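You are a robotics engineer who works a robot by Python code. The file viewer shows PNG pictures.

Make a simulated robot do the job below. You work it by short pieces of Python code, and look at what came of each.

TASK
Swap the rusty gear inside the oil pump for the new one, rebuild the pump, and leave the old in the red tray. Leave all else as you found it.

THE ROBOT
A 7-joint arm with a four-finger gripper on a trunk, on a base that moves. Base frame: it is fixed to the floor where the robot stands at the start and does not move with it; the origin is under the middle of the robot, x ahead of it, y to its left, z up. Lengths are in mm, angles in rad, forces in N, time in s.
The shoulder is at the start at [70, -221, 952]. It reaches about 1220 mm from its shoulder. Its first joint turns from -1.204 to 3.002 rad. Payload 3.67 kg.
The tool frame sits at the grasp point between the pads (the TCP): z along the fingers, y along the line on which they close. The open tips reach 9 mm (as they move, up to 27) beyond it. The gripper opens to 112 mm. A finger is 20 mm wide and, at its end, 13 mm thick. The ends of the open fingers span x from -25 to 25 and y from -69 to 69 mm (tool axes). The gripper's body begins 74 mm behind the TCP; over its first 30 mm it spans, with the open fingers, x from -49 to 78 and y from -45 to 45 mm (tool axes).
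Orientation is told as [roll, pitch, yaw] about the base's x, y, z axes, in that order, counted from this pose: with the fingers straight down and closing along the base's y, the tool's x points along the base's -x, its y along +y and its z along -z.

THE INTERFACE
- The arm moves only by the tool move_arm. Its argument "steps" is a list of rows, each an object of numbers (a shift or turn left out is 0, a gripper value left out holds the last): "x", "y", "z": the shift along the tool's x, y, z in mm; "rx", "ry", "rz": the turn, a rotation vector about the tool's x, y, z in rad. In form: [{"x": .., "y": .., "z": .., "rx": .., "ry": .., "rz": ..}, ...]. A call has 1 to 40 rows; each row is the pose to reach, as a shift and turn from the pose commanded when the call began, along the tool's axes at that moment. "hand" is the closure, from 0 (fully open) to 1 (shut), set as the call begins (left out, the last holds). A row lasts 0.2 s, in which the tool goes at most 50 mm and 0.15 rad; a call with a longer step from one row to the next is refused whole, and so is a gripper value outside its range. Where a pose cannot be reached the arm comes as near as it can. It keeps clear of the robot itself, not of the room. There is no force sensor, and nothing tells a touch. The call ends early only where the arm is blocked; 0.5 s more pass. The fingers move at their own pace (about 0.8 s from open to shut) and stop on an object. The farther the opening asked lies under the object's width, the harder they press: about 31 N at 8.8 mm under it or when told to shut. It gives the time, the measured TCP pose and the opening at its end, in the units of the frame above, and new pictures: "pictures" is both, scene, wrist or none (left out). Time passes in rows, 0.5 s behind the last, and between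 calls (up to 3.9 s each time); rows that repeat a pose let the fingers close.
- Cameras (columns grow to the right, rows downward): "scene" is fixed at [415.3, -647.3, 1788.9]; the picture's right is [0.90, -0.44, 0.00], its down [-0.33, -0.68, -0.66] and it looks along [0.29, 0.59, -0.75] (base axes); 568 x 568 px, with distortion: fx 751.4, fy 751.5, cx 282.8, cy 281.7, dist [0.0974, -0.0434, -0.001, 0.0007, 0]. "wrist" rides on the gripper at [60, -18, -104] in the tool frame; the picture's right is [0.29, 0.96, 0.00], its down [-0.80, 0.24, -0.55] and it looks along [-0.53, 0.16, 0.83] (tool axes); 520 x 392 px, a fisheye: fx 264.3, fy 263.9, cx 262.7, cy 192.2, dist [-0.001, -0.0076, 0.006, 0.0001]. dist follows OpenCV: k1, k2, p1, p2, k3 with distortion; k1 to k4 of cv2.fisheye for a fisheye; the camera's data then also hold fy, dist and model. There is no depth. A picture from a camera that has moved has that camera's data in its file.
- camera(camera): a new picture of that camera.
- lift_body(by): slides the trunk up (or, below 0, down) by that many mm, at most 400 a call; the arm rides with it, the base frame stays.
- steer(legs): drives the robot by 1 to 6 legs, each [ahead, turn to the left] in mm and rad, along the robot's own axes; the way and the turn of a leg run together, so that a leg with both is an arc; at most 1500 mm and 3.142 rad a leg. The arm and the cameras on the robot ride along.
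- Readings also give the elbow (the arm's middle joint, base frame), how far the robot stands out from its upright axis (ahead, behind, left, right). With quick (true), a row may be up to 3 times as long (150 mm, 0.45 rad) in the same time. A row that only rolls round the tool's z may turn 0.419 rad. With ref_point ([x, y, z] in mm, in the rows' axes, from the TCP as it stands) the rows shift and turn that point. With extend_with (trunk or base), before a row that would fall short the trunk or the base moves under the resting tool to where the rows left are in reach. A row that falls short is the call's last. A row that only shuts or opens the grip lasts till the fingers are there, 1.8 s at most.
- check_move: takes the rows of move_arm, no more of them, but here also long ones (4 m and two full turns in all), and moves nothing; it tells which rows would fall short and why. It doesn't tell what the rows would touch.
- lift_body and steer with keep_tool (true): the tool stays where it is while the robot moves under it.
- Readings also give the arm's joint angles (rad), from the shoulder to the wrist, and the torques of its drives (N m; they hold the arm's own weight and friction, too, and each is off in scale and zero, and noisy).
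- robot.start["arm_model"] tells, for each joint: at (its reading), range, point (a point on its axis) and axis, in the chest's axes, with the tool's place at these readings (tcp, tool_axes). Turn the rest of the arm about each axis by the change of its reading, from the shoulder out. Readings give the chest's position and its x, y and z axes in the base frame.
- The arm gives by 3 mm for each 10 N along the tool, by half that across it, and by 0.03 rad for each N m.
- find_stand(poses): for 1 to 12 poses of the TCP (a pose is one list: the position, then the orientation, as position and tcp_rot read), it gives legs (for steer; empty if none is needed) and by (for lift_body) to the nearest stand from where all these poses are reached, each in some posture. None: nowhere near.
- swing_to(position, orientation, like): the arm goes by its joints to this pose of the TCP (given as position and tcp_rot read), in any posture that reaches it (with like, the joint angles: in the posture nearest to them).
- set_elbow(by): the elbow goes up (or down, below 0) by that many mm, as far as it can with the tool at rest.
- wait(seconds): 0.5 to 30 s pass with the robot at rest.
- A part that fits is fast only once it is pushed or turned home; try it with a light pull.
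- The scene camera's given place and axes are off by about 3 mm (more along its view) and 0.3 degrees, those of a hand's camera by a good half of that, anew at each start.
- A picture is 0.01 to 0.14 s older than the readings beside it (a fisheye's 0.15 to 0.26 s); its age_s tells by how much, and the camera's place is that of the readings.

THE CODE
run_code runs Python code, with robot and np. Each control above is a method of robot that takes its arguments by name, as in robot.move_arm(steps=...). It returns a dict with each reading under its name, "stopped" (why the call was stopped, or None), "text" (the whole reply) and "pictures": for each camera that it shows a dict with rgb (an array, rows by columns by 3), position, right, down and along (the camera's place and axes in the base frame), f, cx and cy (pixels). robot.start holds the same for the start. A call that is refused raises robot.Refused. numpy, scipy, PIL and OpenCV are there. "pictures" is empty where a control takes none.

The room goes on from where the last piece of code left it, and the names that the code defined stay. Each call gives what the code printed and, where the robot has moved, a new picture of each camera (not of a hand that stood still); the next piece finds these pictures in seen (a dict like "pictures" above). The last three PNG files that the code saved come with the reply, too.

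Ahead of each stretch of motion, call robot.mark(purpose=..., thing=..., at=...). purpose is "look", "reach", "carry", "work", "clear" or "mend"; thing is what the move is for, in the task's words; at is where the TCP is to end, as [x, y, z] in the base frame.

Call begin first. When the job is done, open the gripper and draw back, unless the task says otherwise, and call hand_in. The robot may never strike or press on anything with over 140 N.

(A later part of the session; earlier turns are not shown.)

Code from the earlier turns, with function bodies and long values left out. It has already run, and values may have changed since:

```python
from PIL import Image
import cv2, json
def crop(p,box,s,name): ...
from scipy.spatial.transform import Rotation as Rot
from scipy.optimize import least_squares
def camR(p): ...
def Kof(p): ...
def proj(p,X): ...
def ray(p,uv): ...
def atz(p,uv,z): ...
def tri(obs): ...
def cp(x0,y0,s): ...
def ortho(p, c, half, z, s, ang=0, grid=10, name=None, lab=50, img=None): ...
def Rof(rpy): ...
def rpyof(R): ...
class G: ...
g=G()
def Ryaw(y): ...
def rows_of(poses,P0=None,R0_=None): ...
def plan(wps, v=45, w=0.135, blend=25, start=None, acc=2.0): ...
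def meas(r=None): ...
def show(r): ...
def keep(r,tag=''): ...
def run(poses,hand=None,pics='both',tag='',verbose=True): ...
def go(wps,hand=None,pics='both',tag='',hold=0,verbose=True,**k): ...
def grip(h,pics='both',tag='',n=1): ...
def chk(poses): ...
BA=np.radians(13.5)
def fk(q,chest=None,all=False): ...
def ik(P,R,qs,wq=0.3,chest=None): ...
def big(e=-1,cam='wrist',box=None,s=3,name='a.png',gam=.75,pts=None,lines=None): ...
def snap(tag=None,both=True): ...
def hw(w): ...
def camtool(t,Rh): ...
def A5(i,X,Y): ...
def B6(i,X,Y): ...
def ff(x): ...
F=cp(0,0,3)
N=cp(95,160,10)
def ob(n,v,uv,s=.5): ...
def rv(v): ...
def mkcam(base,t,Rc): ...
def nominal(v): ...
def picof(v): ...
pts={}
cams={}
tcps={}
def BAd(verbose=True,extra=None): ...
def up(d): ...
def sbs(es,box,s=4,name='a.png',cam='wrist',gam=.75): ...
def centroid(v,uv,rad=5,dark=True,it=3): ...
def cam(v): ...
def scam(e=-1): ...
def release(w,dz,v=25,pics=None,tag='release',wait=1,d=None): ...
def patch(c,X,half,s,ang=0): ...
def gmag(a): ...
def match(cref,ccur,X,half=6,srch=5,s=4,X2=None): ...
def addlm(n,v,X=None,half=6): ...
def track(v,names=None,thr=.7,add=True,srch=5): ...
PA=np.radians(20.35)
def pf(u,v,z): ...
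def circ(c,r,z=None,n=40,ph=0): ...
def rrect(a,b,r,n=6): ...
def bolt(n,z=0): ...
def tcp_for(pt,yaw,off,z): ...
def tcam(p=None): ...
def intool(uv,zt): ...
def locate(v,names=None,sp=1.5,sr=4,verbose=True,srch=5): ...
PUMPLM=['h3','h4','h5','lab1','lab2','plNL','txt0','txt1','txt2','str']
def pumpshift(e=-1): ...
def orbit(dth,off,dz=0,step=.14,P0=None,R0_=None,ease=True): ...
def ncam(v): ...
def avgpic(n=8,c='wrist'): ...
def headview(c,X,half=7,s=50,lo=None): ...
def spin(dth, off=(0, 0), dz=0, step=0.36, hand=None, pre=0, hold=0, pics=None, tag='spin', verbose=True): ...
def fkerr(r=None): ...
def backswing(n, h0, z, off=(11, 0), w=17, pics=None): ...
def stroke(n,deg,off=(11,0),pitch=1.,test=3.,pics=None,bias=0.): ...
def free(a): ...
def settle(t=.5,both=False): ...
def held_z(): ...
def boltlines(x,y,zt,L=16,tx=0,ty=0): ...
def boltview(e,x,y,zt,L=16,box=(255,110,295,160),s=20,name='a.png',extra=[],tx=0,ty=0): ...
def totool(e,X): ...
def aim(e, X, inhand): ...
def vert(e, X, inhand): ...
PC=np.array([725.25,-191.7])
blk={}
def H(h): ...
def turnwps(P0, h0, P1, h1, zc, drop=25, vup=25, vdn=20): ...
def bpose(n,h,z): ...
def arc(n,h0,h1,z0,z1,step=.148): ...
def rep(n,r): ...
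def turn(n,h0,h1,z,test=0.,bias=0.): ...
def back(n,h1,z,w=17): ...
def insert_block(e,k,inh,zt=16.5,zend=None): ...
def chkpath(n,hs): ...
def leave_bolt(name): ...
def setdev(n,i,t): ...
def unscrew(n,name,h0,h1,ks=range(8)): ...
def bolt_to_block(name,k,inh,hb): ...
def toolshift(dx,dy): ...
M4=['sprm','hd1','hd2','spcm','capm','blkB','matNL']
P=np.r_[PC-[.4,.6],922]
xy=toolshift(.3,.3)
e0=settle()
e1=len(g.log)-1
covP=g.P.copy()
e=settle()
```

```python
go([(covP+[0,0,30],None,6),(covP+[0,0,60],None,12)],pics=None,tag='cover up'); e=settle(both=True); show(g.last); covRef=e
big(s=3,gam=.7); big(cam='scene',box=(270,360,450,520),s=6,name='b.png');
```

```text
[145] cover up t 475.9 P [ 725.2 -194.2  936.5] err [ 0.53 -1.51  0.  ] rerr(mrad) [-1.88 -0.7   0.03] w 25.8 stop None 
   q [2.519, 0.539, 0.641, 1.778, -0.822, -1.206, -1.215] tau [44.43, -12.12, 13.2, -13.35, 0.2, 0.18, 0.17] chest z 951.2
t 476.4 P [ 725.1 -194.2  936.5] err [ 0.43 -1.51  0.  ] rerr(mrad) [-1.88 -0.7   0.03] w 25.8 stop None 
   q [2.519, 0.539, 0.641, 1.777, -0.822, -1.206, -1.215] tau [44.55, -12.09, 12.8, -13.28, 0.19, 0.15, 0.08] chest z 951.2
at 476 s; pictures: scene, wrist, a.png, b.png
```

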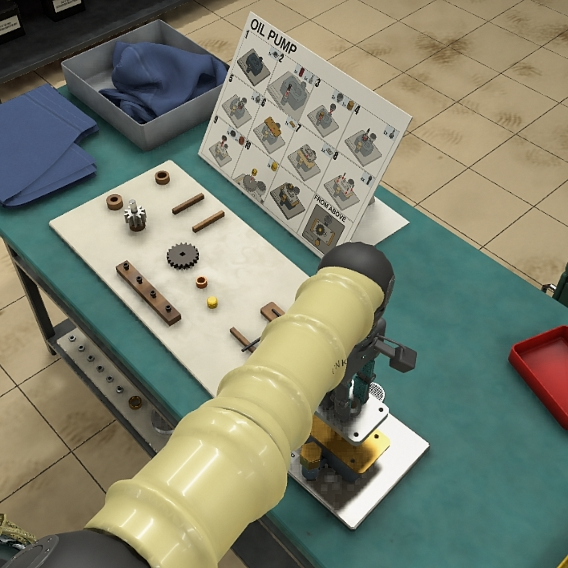

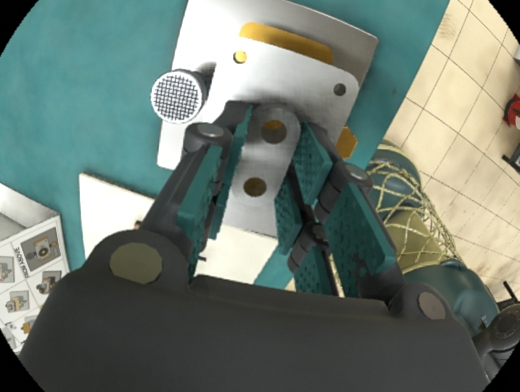

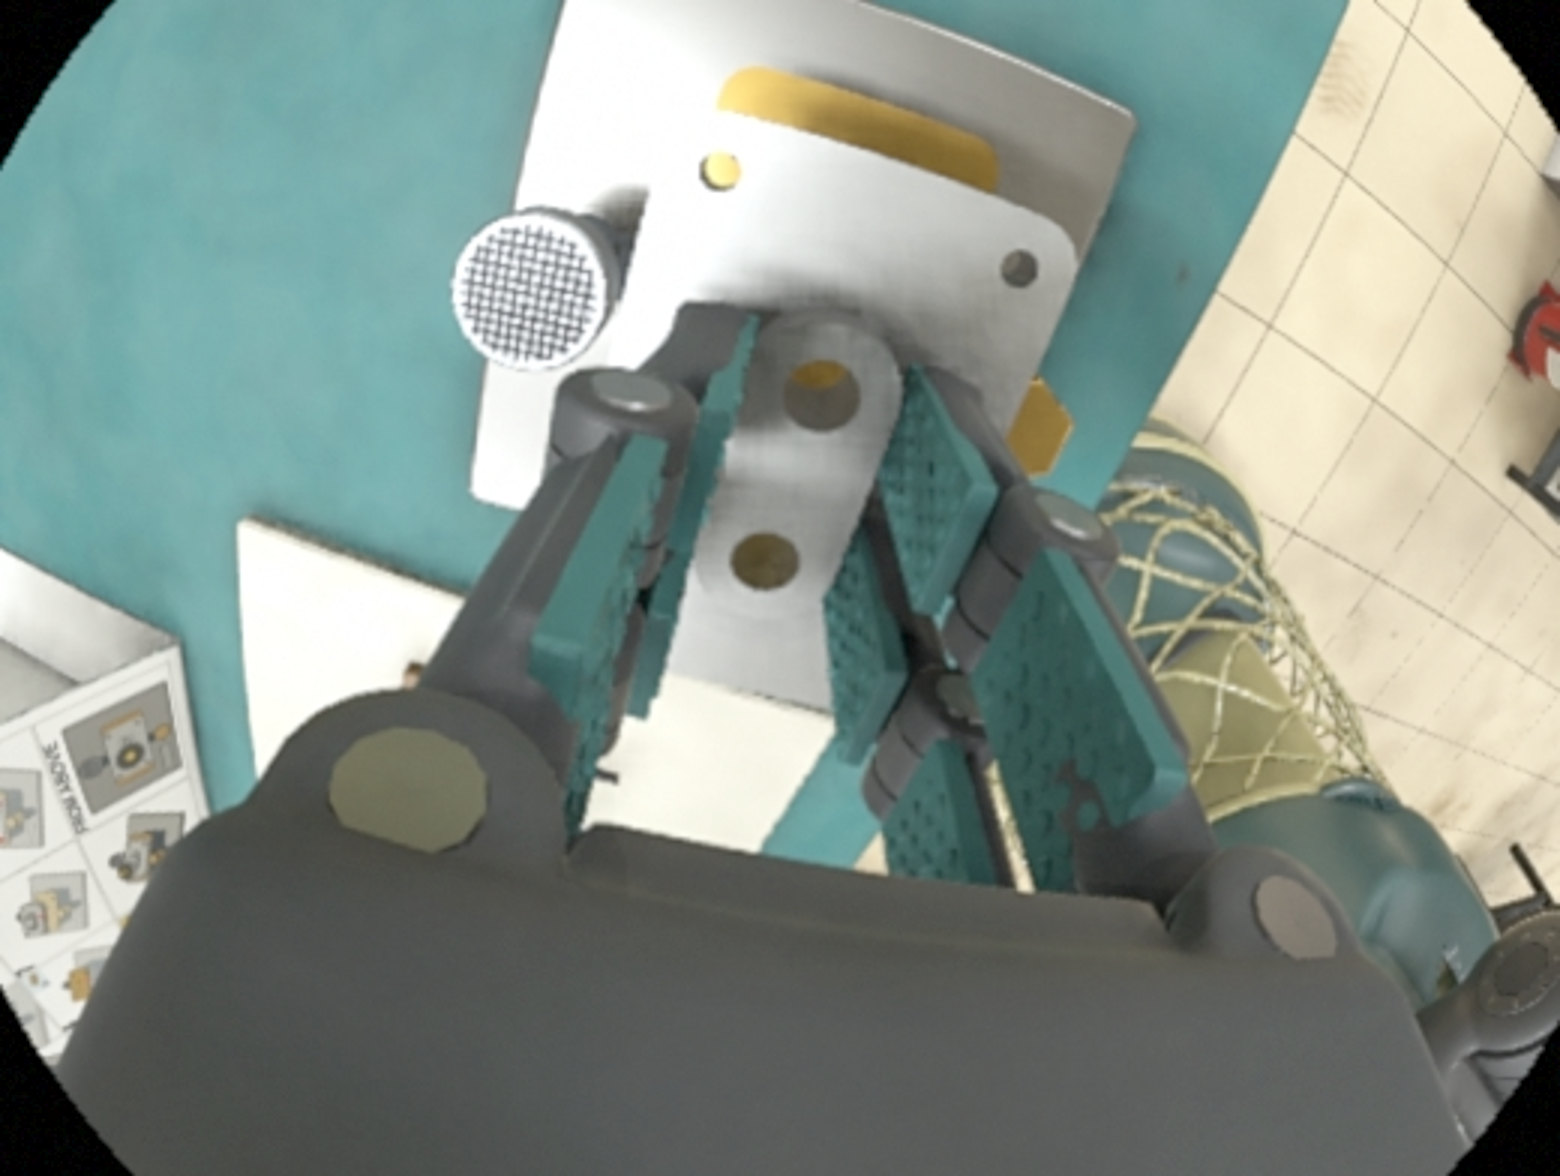

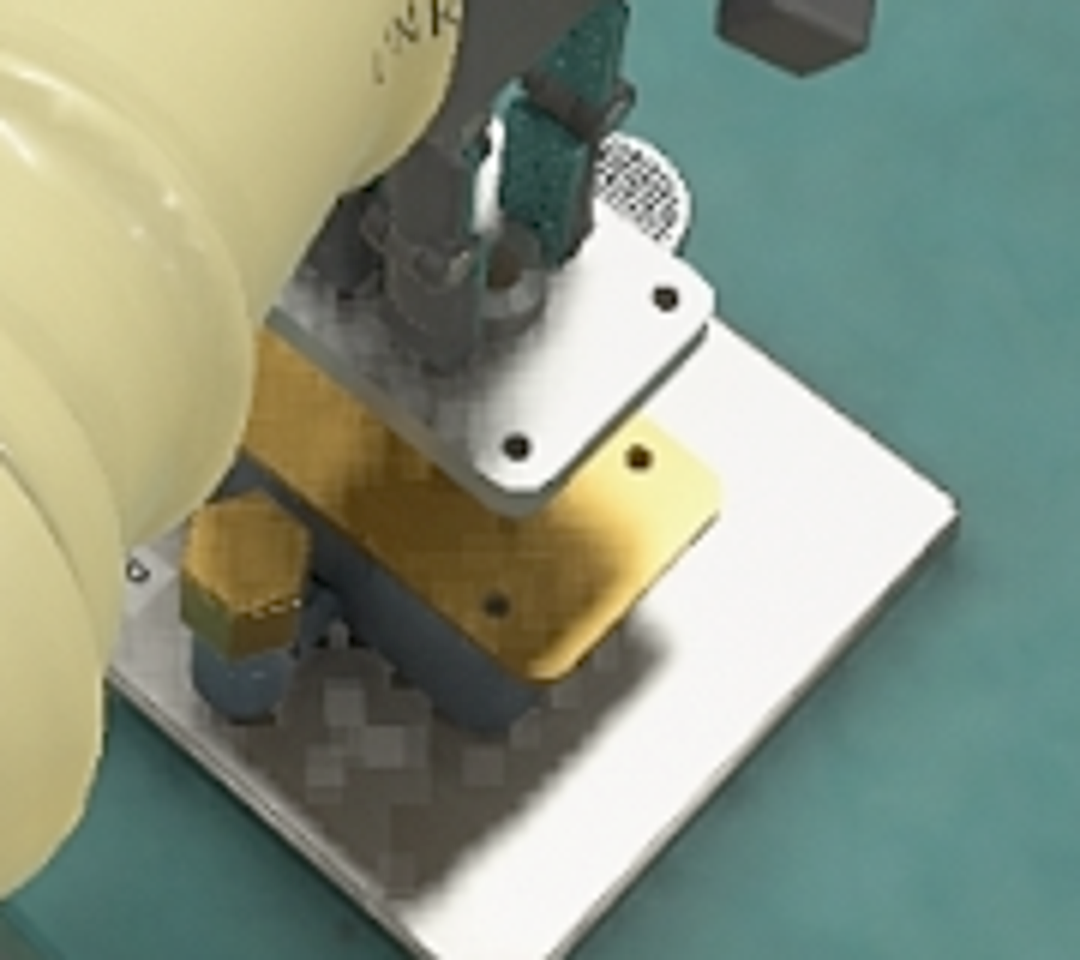

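```python
HC=np.degrees(BA-PA)+90
go([(up(8),None,15),([750,120,930],Ryaw(H(HC))),([760,200,885],None),([760,200,840],None,25),([760,200,828],None,5)],pics=None,tag='cover down',blend=30); e=settle(both=True); show(g.last)
big(s=2.5,gam=.7); big(cam='scene',box=(270,360,410,500),s=8,name='b.png');
```

```text
[147] cover down t 479.8 P [761.6 201.  831.1] err [1.6 1.  3.1] rerr(mrad) [-0.23  0.97 -3.42] w 25.8 stop None 
   q [2.231, -0.093, 0.813, 1.384, -0.648, -1.093, -0.841] tau [45.1, 8.41, 5.19, -11.35, -0.34, 0.17, 0.06] chest z 953.2
t 480.3 P [761.6 200.9 831.1] err [1.6 0.9 3.1] rerr(mrad) [ 0.23 -0.97 -3.42] w 25.8 stop None 
   q [2.231, -0.093, 0.813, 1.386, -0.648, -1.091, -0.84] tau [45.57, 9.54, 6.94, -11.73, 0.0, 0.21, -0.03] chest z 953.1
at 480 s; pictures: scene, wrist, a.png, b.png
```

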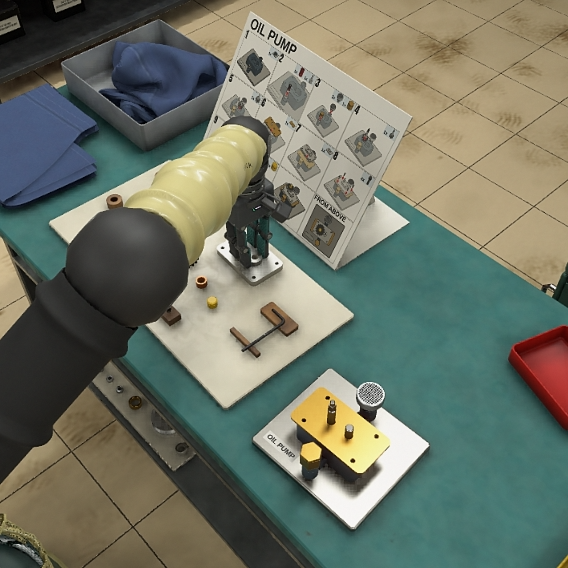

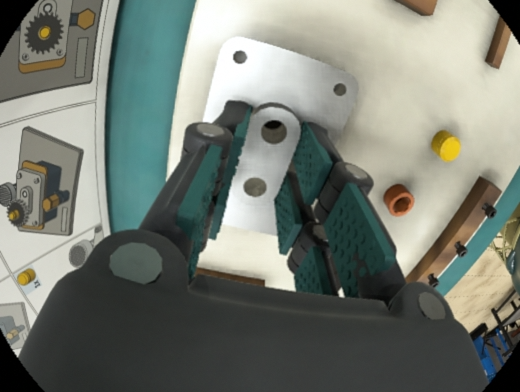

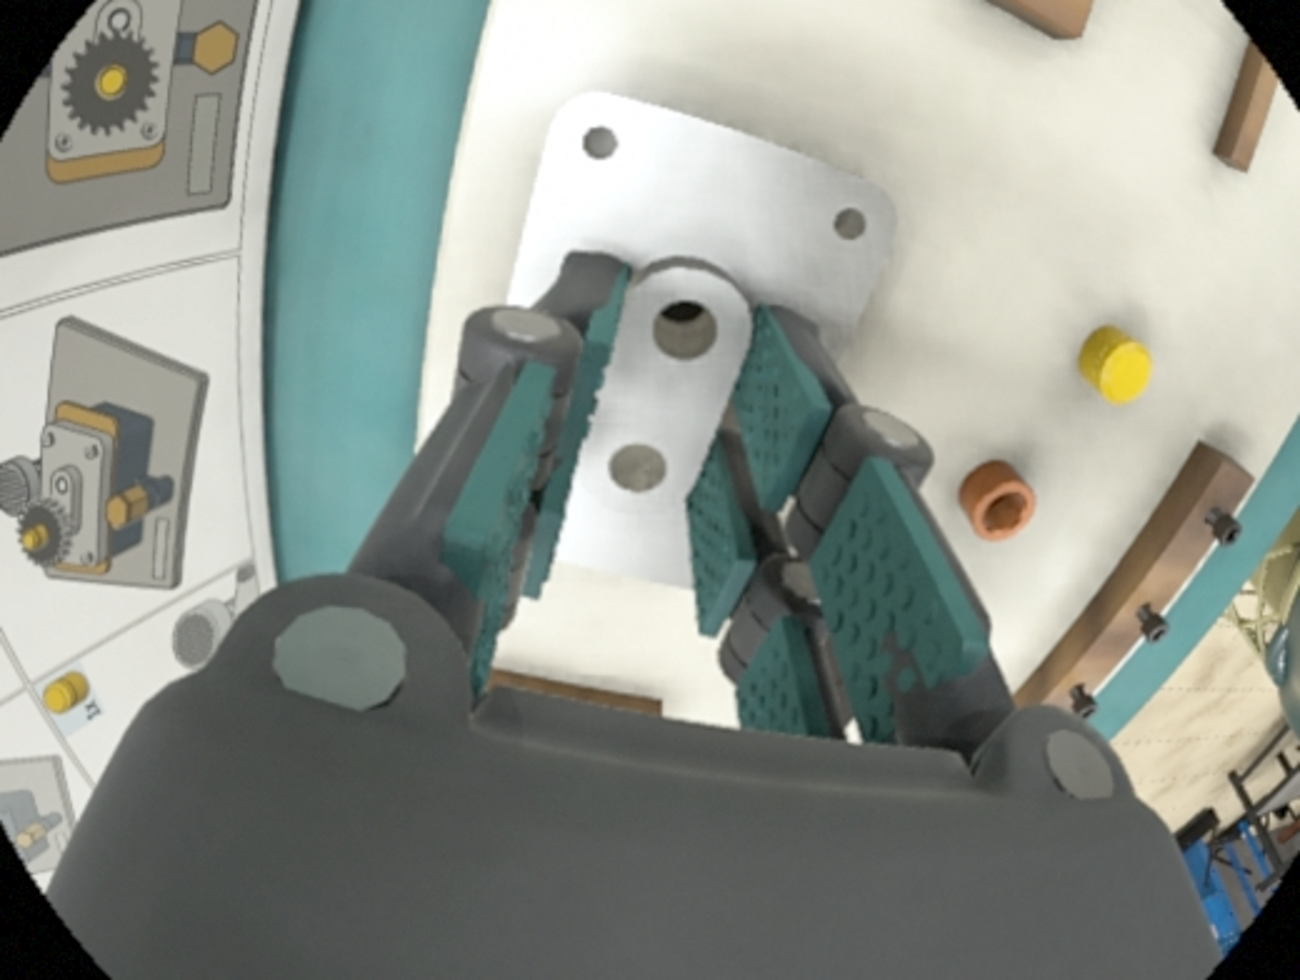

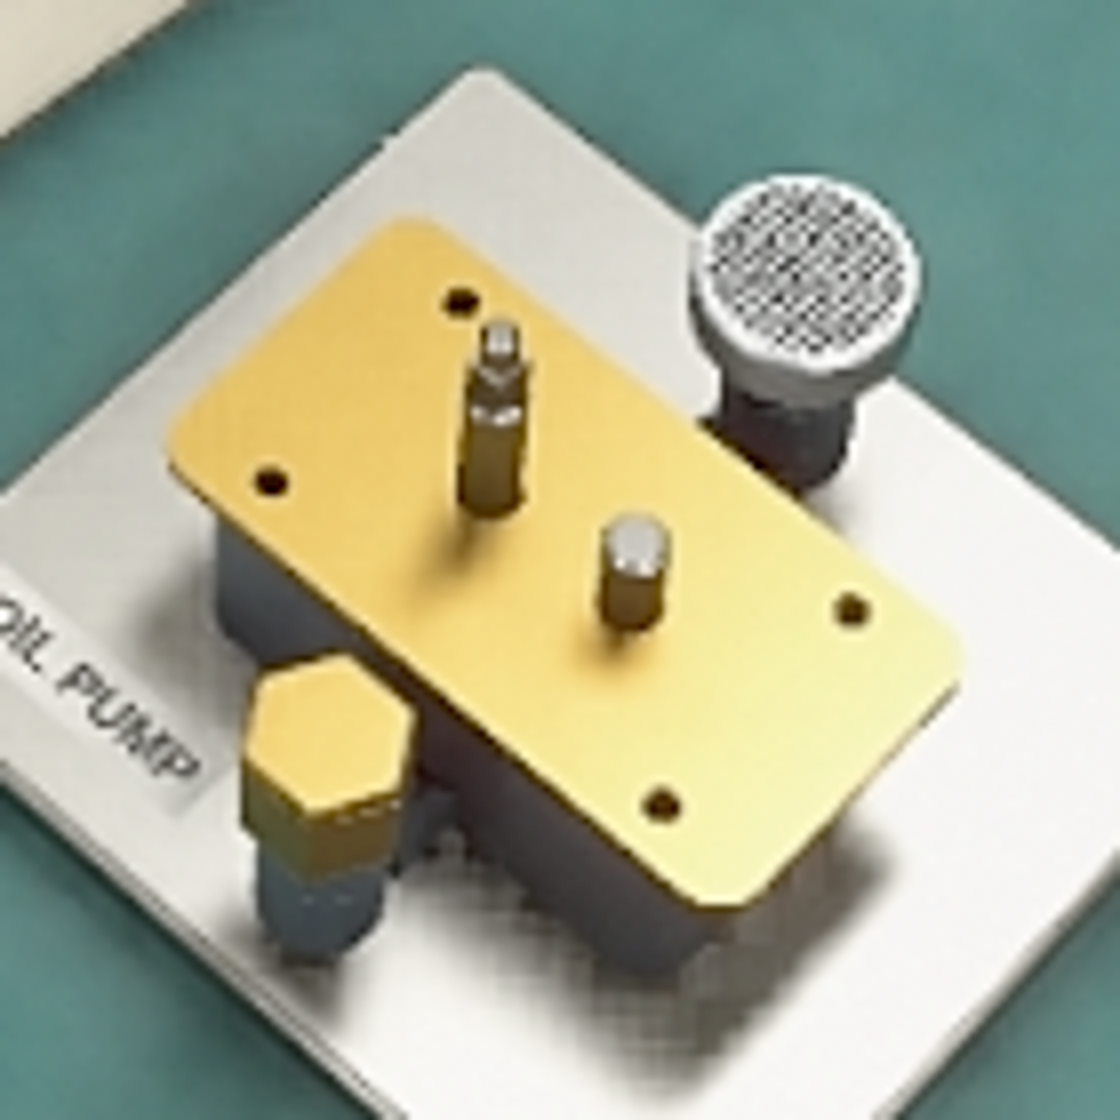

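```python
covMat=(np.array([760,200,830.3]),g.R.copy()); s148=scam(148); A=cp(270,360,8)
def zfit(c,uv,xy):
    r=ray(c,uv); t=((np.array(xy)[:2]-c['position'][:2])@r[:2])/(r[:2]@r[:2]); X=c['position']+t*r; return X
for n,uv in(('FL',(461,301)),('NL',(271,481)),('FR',(851,610)),('NR',(662,805))): print(n,zfit(s148,centroid(s148,A(*uv),3.2),bolt(n)))
s133=scam(139); s133['rgb']=seen['scene']['rgb']
def sideview(c,u,v0,v1,z0,z1,s,name=None):
    vs=np.arange(v0,v1,np.sign(v1-v0)/s); zs=np.arange(z1,z0,-1/s); V,Z=np.meshgrid(vs,zs); uv=proj(c,pf(u,V,Z)).astype(np.float32)
    im=cv2.remap(c['rgb'],uv[...,0],uv[...,1],cv2.INTER_CUBIC); im=(255*(im/255.)**.6).astype(np.uint8)
    for z in range(int(z0),int(z1),2):
        y=int((z1-z)*s); cv2.line(im,(0,y),(14,y),(255,0,0),1); cv2.line(im,(im.shape[1]//2,y),(im.shape[1]//2+8,y),(255,0,0),1)
        if z%4==0: cv2.putText(im,str(z),(16,y+4),0,.4,(255,0,0),1)
    return im
Image.fromarray(np.vstack([sideview(c,-36,70,-70,822,856,10) for c in(cam(22),cam(129),s148)]+[sideview(ncam(76),36,70,-70,822,856,10)])).save('a.png')
```

```text
FL [ 733.44 -139.41  837.14]
NL [ 684.83 -157.59  837.51]
FR [ 765.43 -225.63  837.42]
NR [ 716.53 -243.62  837.13]
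at 480 s; pictures: a.png
```

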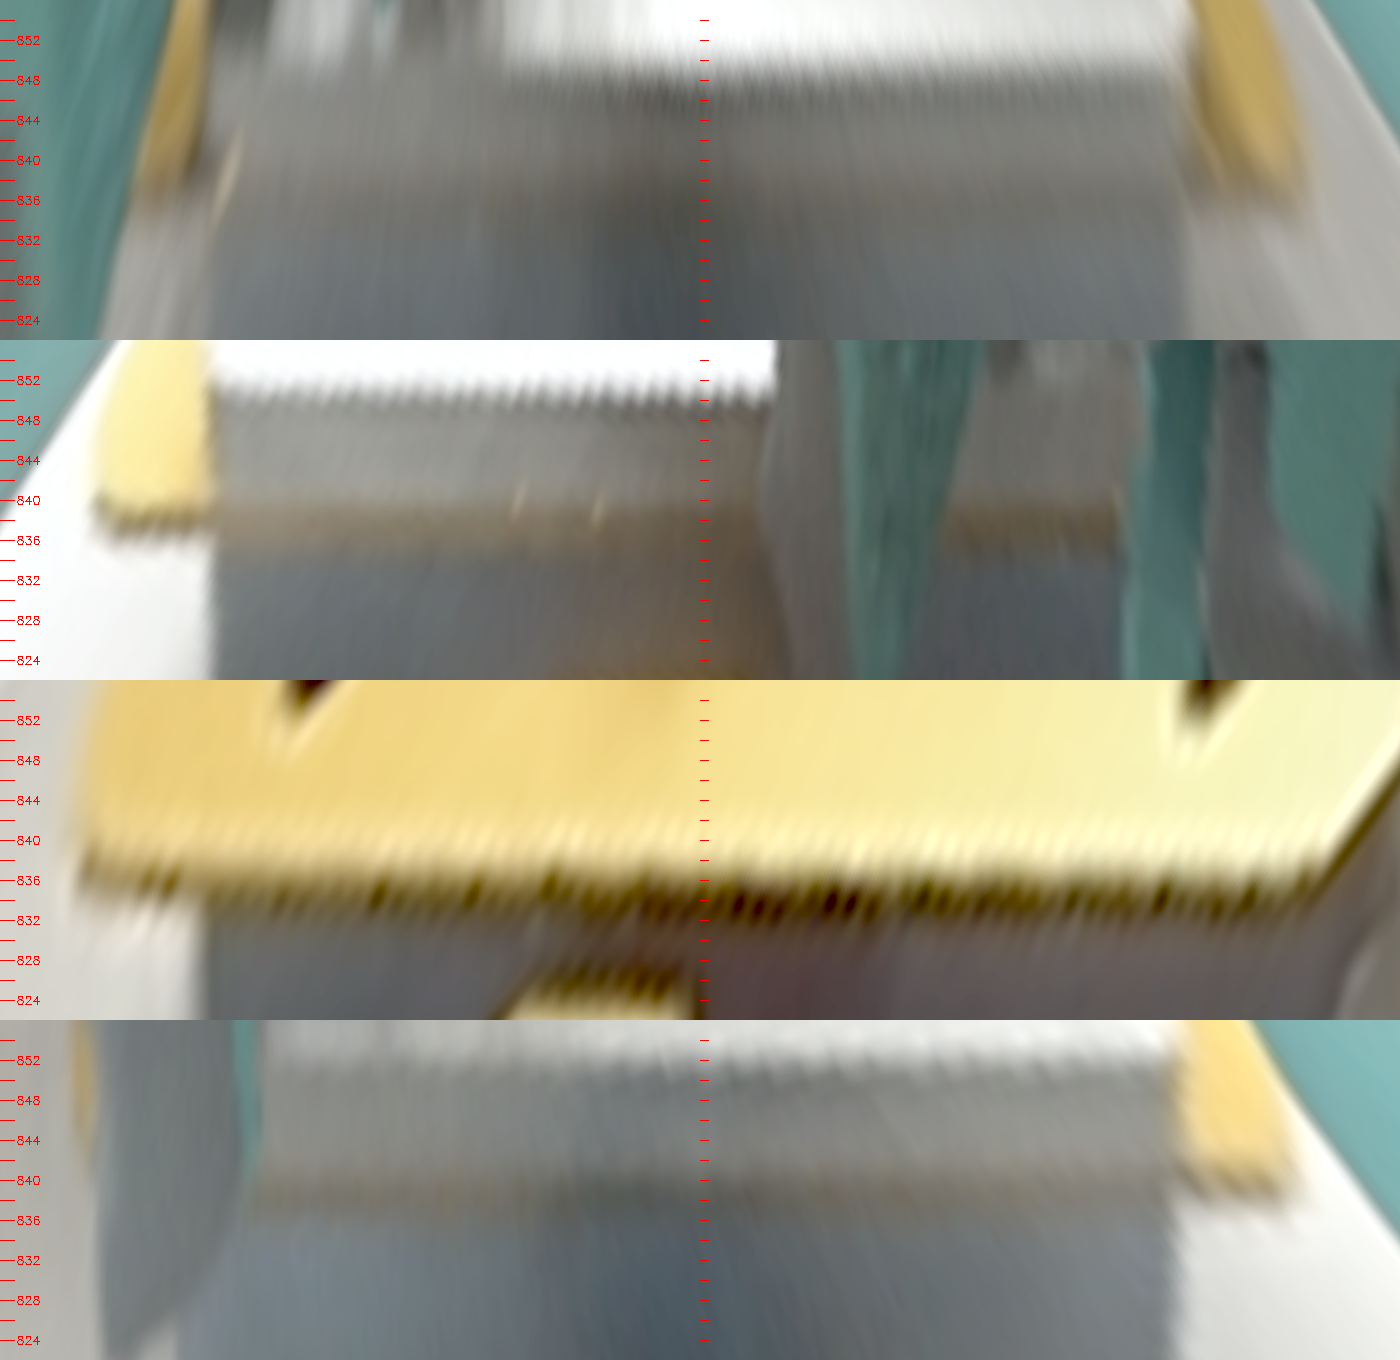

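```python
robot.mark(purpose='clear',thing='cover of the oil pump',at=[760,200,860])
p=[covMat]*2+plan([([760,200,858],None,20)],start=covMat,acc=1.5); run(p,hw(42),None,'cover left'); snap(both=False); covLeft=len(g.log)-1
GV=47; P=pf(0,GV,885)-[.6,.8,0]
robot.mark(purpose='reach',thing='gasket of the oil pump',at=[P[0],P[1],855])
go([([755,150,905],None),(P+[0,0,55],Ryaw(H(90))),(P,None,20)],hand=hw(84),pics=None,tag='over gasket',blend=30); e=settle(both=True); g.head=90
big(s=3,gam=.7);
```

```text
[149] cover left t 481.8 P [761.1 200.2 855.9] err [ 1.1  0.2 -2.1] rerr(mrad) [ 0.23 -0.97 -3.42] w 42.1 stop None 
   q [2.255, -0.086, 0.826, 1.375, -0.63, -1.124, -0.852] tau [49.27, 11.07, 9.61, -15.22, 0.08, -0.08, 0.15] chest z 953.0
[150] over gasket t 485.6 P [ 707.6 -149.3  888.2] err [-0.71 -0.87  3.2 ] rerr(mrad) [-2.46 -1.98  0.03] w 84.4 stop None 
   q [2.48, 0.482, 0.642, 1.847, -0.838, -1.1, -1.131] tau [43.54, -9.95, 10.98, -11.45, 0.15, 0.12, 0.24] chest z 950.4
at 486 s; pictures: scene, wrist, a.png
```

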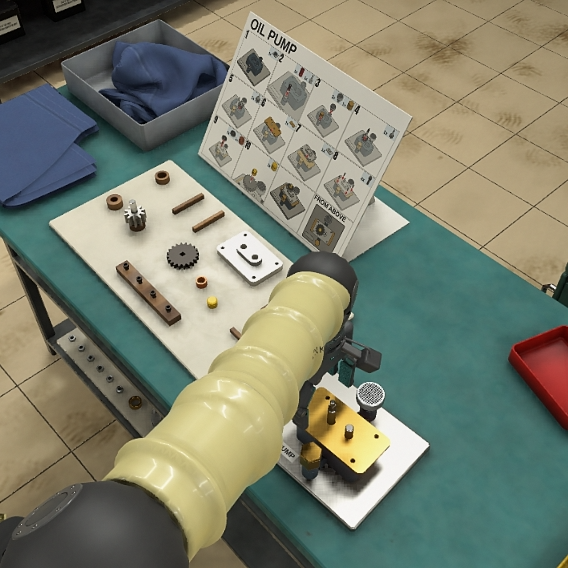

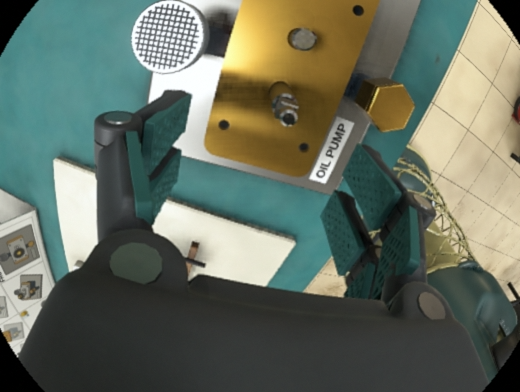

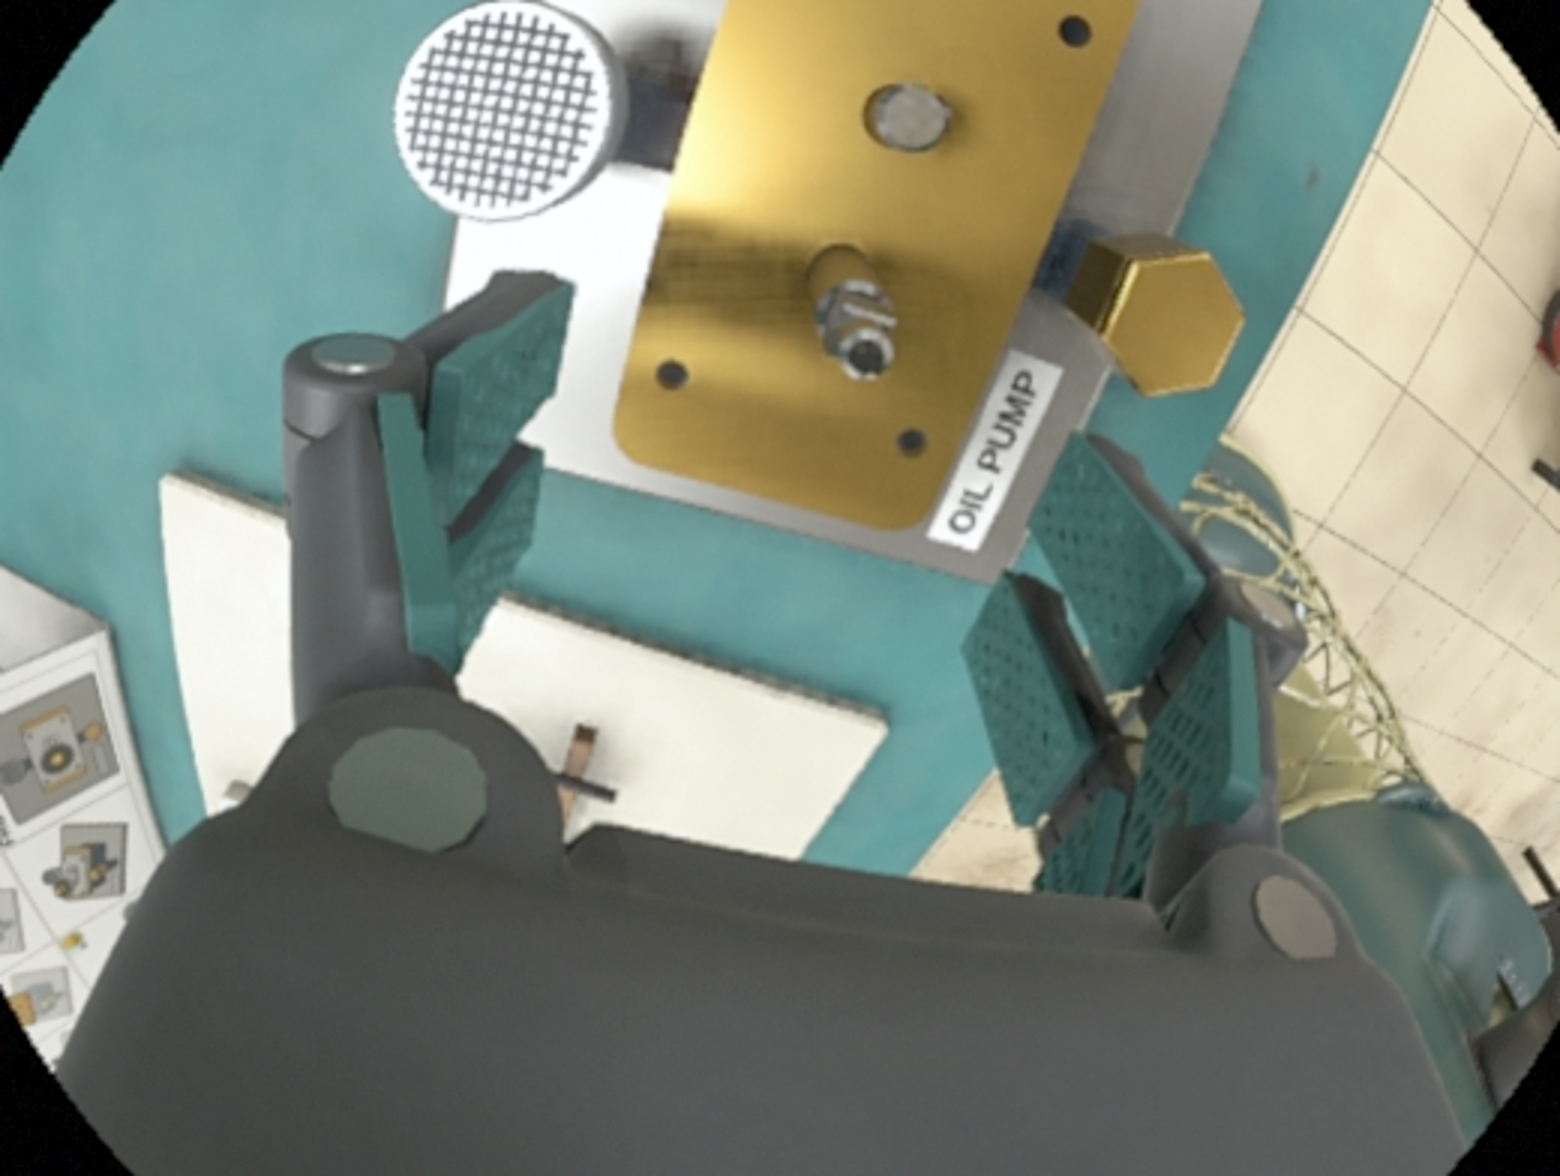

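```python
e=151; d=locate(e,PUMPLM+['idler'],sp=3); print(list(track(e,PUMPLM+['idler'],add=False)))
U=np.array([centroid(e,F(*uv),7) for uv in((672,374),(911,441),(1074,31))]); UV=np.array([(26,46),(-26,46),(-26,-46)])
def platefit(e,U,UV,z0,h=90):
    P,R=nominal(e); R=g.dR@R; c=tcam()
    def f(x):
        Q=rv(x[3:6])@R.T@Rot.from_rotvec([0,0,H(h)-np.radians(h)+nominal_yaw(e)-H(h)]).as_matrix()
        return np.r_[((proj(c,x[:3]+np.c_[UV,np.zeros(len(UV))]@Q.T)-U)/.2).ravel(),x[3:5]/3,x[5]/20]
    s=least_squares(f,np.r_[47,0,z0,0,0,0]); return s.x,s.fun,np.sqrt(np.diag(np.linalg.inv(s.jac.T@s.jac)))
def nominal_yaw(e): return rpyof(nominal(e)[1])[2]
print(*platefit(e,U,UV,47),sep='\n'); print('tcp z',tcps[e][0][2]); print([zfit(cam(e),u,pf(*q,0)) for u,q in zip(U,UV)])
def ztfit(L,w):
    f=lambda x:np.concatenate([proj(tcam(),[np.sign(xx)*(g.xf[9] if abs(xx)>10 else g.xf[10]),s_*(w/2+x[1]),x[0]])-uv for s_,xx,uv in L])
    s=least_squares(f,[18,.5]); return s.x,np.abs(s.fun).max()
print(ztfit([(1,25,F(1078,432)),(1,5,F(1029,525)),(1,-5,F(1005,574)),(1,-25,F(962,652)),(-1,25,F(574,284)),(-1,5,F(555,397)),(-1,-5,F(543,452)),(-1,-25,F(531,554))],84.4))
print(ztfit([(1,25,F(1027,409)),(1,5,F(984,500)),(1,-5,F(960,551)),(1,-25,F(923,631)),(-1,25,F(630,290)),(-1,5,F(606,401)),(-1,-5,F(593,453))],68.1))
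B=cp(160,30,6); print(ztfit([(1,25,B(818,538)),(1,5,B(750,738)),(1,-5,B(709,836)),(1,-25,B(647,1022)),(-1,25,B(598,462))],18.9)); print(g.xf[6:9],g.xf[11:])
```

```text
loc 151 d [ 0.28  1.67  1.1  -1.03 -0.98  7.36] n 7 res 0.89
['h3', 'h5', 'lab1', 'lab2', 'txt0', 'txt1', 'txt2']
[47.67  0.36 48.39  0.62  0.47  4.27]
[ 0.18 -0.43  0.04  0.58 -0.22 -0.12  0.21  0.16  0.21]
[0.1  0.08 0.23 2.9  2.89 1.5 ]
tcp z 886.0959847389475
[array([ 733.45, -139.57,  838.36]), array([ 684.8 , -157.74,  837.81]), array([ 716.92, -243.9 ,  837.75])]
(array([14.8 ,  0.25]), np.float64(2.063107041087875))
(array([19.38,  0.37]), np.float64(1.0913383360093292))
(array([21.7 ,  0.29]), np.float64(2.0071925966503272))
[ 5.11 21.82 22.89] [0.5  0.81 0.53]
at 486 s; pictures: none, as the robot has not moved
```

```python
gasUV=np.array([(26,46),(-26,46),(-26,-46),(26,-46)])
def gasket_in_tool(e,x0):
    c=tcam(picof(e)); U=[];V=[]
    for q in gasUV:
        X=np.array([x0[0]-q[1],x0[1]-q[0],x0[2]]); u=proj(c,X)
        if 9<u[1]<380: U.append(centroid(e,u,8,it=4)); V.append(q)
    U=np.array(U);V=np.array(V)
    def f(x):
        Q=rv(x[3:6]); return np.r_[((proj(c,x[:3]+np.c_[-V[:,1],-V[:,0],np.zeros(len(V))]@Q.T)-U)/.2).ravel(),x[3:5]/4,x[5]/30]
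    s=least_squares(f,np.r_[x0,0,0,0]); print('gasket in tool',s.x,'n',len(U),'res',np.abs(s.fun[:-3]).max().round(1)); return s.x
gasket_in_tool(151,[47.6,.3,48.4])
xy=toolshift(.4,.3)
go([([*xy,864],None,12),([*xy,856],None,4)],pics=None,tag='at gasket'); e=settle(); d=locate(e,PUMPLM+['idler'],sp=3); print(tcps[e][0]); gasket_in_tool(e,[47.2,0,18.5]); big(s=3,gam=.7);
```

```text
gasket in tool [47.61  0.33 48.36  1.42  0.87  4.87] n 3 res 0.7
[152] at gasket t 487.5 P [ 709.2 -148.   856.8] err [1.04 0.91 0.8 ] rerr(mrad) [-2.81 -1.05  2.03] w 84.4 stop None 
   q [2.445, 0.48, 0.632, 1.864, -0.871, -1.056, -1.11] tau [44.85, -8.58, 11.53, -11.24, 0.02, 0.15, 0.0] chest z 950.7
loc 153 d [ 1.01  2.03  0.74 -1.3   0.15  6.26] n 5 res 3.24
[ 709.17 -146.88  856.74]
gasket in tool [47.8  -0.29 18.48  0.02 -0.   -3.03] n 2 res 0.0
at 488 s; pictures: scene, wrist, a.png
```

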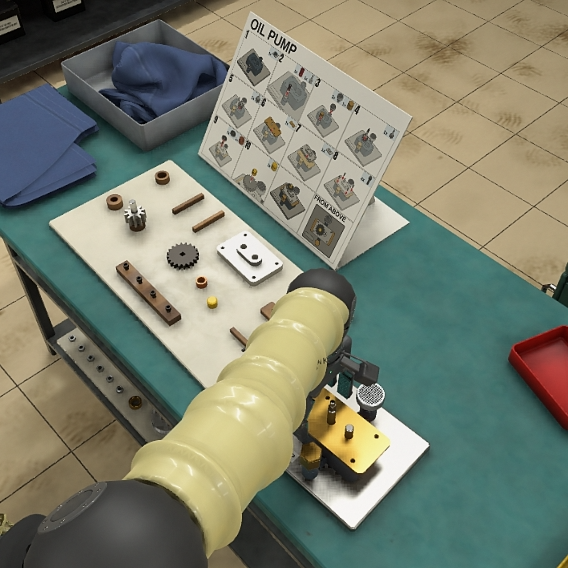

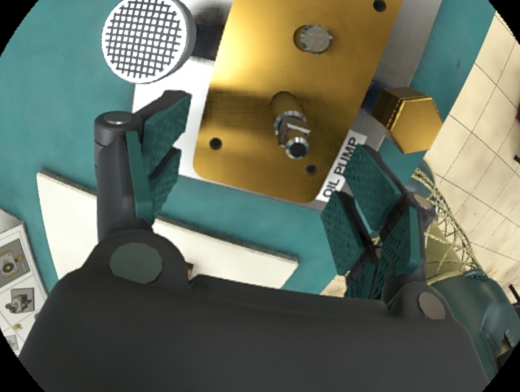

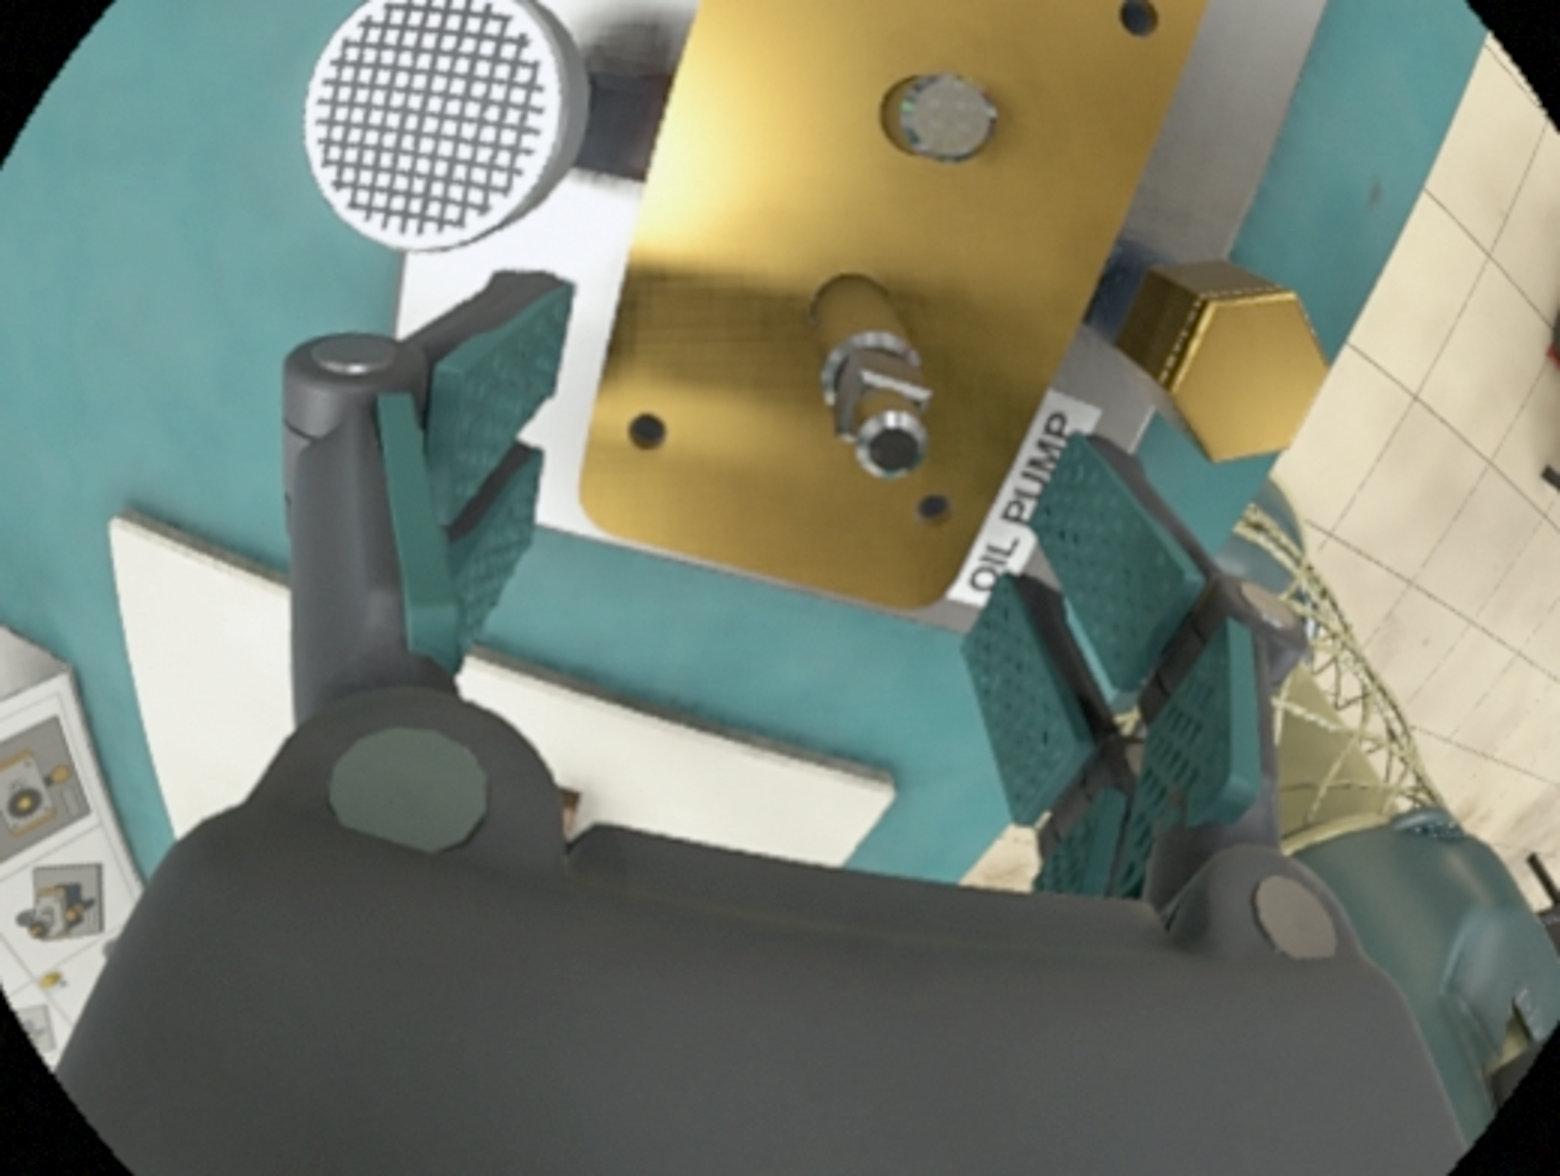

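```python
r=run([(up(-.5),g.R)]*2,hw(66),None,'gasket gripped'); e0=settle(); gasP=g.P.copy(); gasket_in_tool(e0,[47.5,0,18])
robot.mark(purpose='carry',thing='gasket of the oil pump',at=[712,398,820])
go([(up(5),None,2)],pics=None,tag='gasket pull',acc=1); e=settle(); show(g.last); gasket_in_tool(e,[47.5,0,18]); locate(e,PUMPLM,sp=4)
sbs([e0,e],(130,0,420,260),s=3.2)
```

```text
[154] gasket gripped t 489.0 P [ 708.8 -147.5  857.8] err [0.64 1.41 2.3 ] rerr(mrad) [-2.46 -1.98  0.03] w 72.0 stop None 
   q [2.445, 0.478, 0.632, 1.866, -0.871, -1.054, -1.107] tau [43.55, -8.05, 11.47, -11.98, 0.14, -0.17, -0.26] chest z 950.7
gasket in tool [48.54 -0.38 18.87  0.03 -0.   -3.73] n 2 res 0.0
[156] gasket pull t 490.6 P [ 710.3 -148.5  860.5] err [2.14 0.41 0.  ] rerr(mrad) [5.62 2.09 1.03] w 72.0 stop None 
   q [2.449, 0.483, 0.634, 1.862, -0.864, -1.061, -1.114] tau [45.64, -7.24, 12.65, -12.46, -0.12, -0.23, 0.01] chest z 950.7
t 491.1 P [ 710.3 -148.5  860.6] err [2.14 0.41 0.1 ] rerr(mrad) [6.32 0.21 1.02] w 72.0 stop None 
   q [2.449, 0.483, 0.634, 1.862, -0.864, -1.061, -1.114] tau [45.71, -8.12, 11.93, -12.12, -0.34, -0.01, 0.26] chest z 950.7
gasket in tool [48.61 -0.61 19.05  0.07 -0.   -8.8 ] n 2 res 0.0
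loc 157 d [ 1.15  2.27 -0.33  0.96  0.85  2.99] n 2 res 1.54
at 491 s; pictures: scene, wrist, a.png
```

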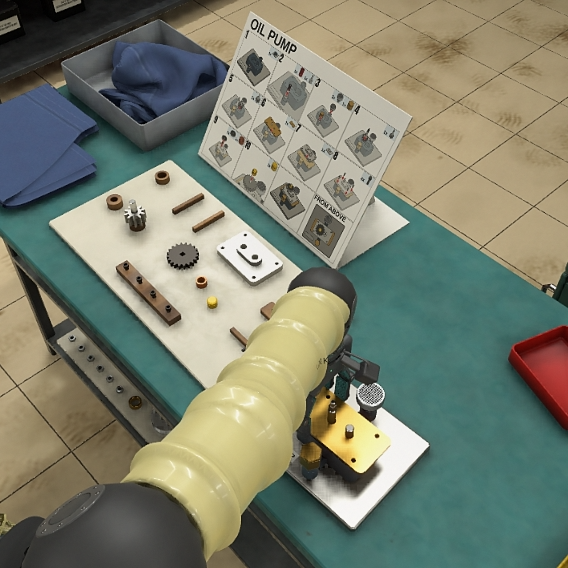

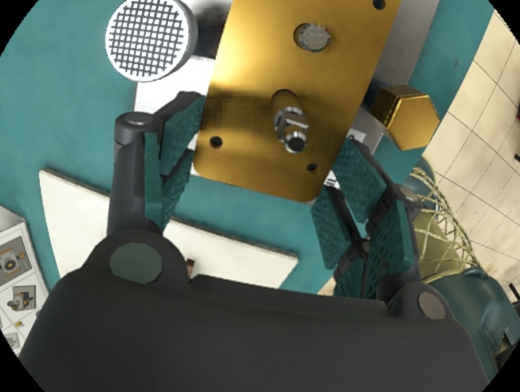

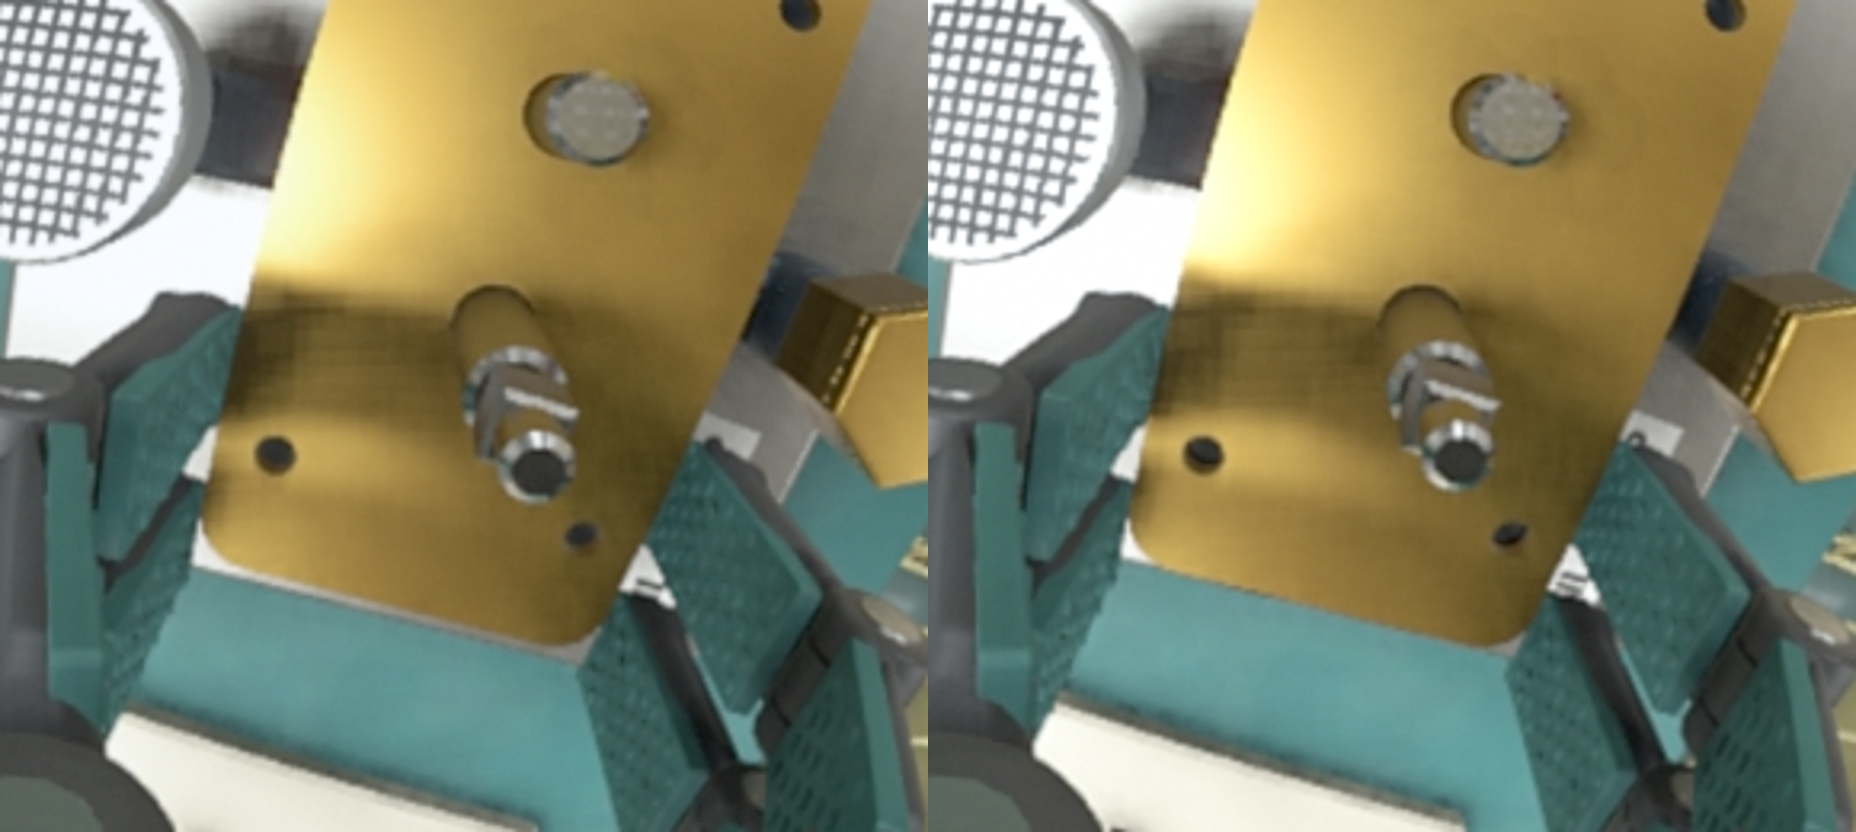

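```python
p=[(g.P.copy(),g.R)]+plan([(gasP+[0,0,27],None,5)],acc=1); run(p,1,None,'gasket mid'); e1=settle(); gasket_in_tool(e1,[48.5,-.4,19]); gasMid=e1
x=gasket_in_tool(e1,[48.5,-.4,19])
if abs(x[2]-19)<1.2:
    go([(gasP+[0,0,61],None,9)],pics=None,tag='gasket up'); e=settle(both=True); show(g.last); gasket_in_tool(e,[48.5,-.4,19]); gasRef=e
    sbs([e1,e],(130,0,420,260),s=3.2)
```

```text
[158] gasket mid t 492.9 P [ 710.8 -148.2  884.4] err [2.64 0.71 1.9 ] rerr(mrad) [ 0.59  1.29 -0.97] w 72.0 stop None 
   q [2.473, 0.485, 0.644, 1.848, -0.84, -1.096, -1.127] tau [45.47, -10.66, 12.37, -12.71, -0.04, -0.08, 0.26] chest z 950.7
gasket in tool [48.41 -0.03 14.4  -0.   -0.    0.55] n 2 res 0.0
gasket in tool [48.41 -0.03 14.4  -0.   -0.    0.55] n 2 res 0.0
at 493 s; pictures: scene, wrist
```

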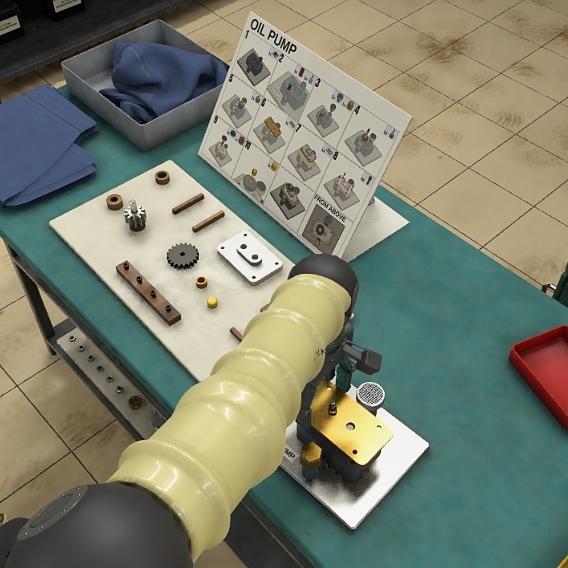

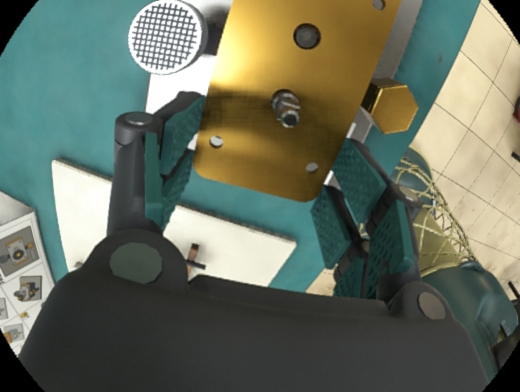

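```python
go([(gasP+[0,0,62],None,9)],pics=None,tag='gasket up'); e=settle(both=True); show(g.last); gasRef=e
sbs([157,gasMid,e],(170,0,410,230),s=2.6)
print([(n,atz(cams['s'],uv,799.5)) for n,uv in(('r1a',N(997,683)),('r1b',N(1282,515)),('r2a',N(787,497)),('r2b',N(1076,340)))])
big(14,box=(230,195,350,300),s=9,name='b.png');
```

```text
[160] gasket up t 495.0 P [ 709.6 -148.8  919.1] err [1.44 0.11 1.6 ] rerr(mrad) [ 0.59  1.29 -0.97] w 72.0 stop None 
   q [2.501, 0.496, 0.67, 1.824, -0.819, -1.157, -1.141] tau [44.14, -9.85, 12.61, -12.71, -0.27, 0.16, 0.22] chest z 951.9
t 495.5 P [ 709.8 -148.8  918.8] err [1.64 0.11 1.3 ] rerr(mrad) [1.88 0.7  0.03] w 72.0 stop None 
   q [2.501, 0.494, 0.67, 1.824, -0.819, -1.155, -1.14] tau [44.12, -10.6, 13.69, -12.8, -0.01, 0.05, 0.08] chest z 951.9
[('r1a', array([698.78, 314.17, 799.5 ])), ('r1b', array([763.94, 332.31, 799.5 ])), ('r2a', array([681.49, 378.11, 799.5 ])), ('r2b', array([747.27, 394.82, 799.5 ]))]
at 495 s; pictures: scene, wrist, a.png, b.png
```

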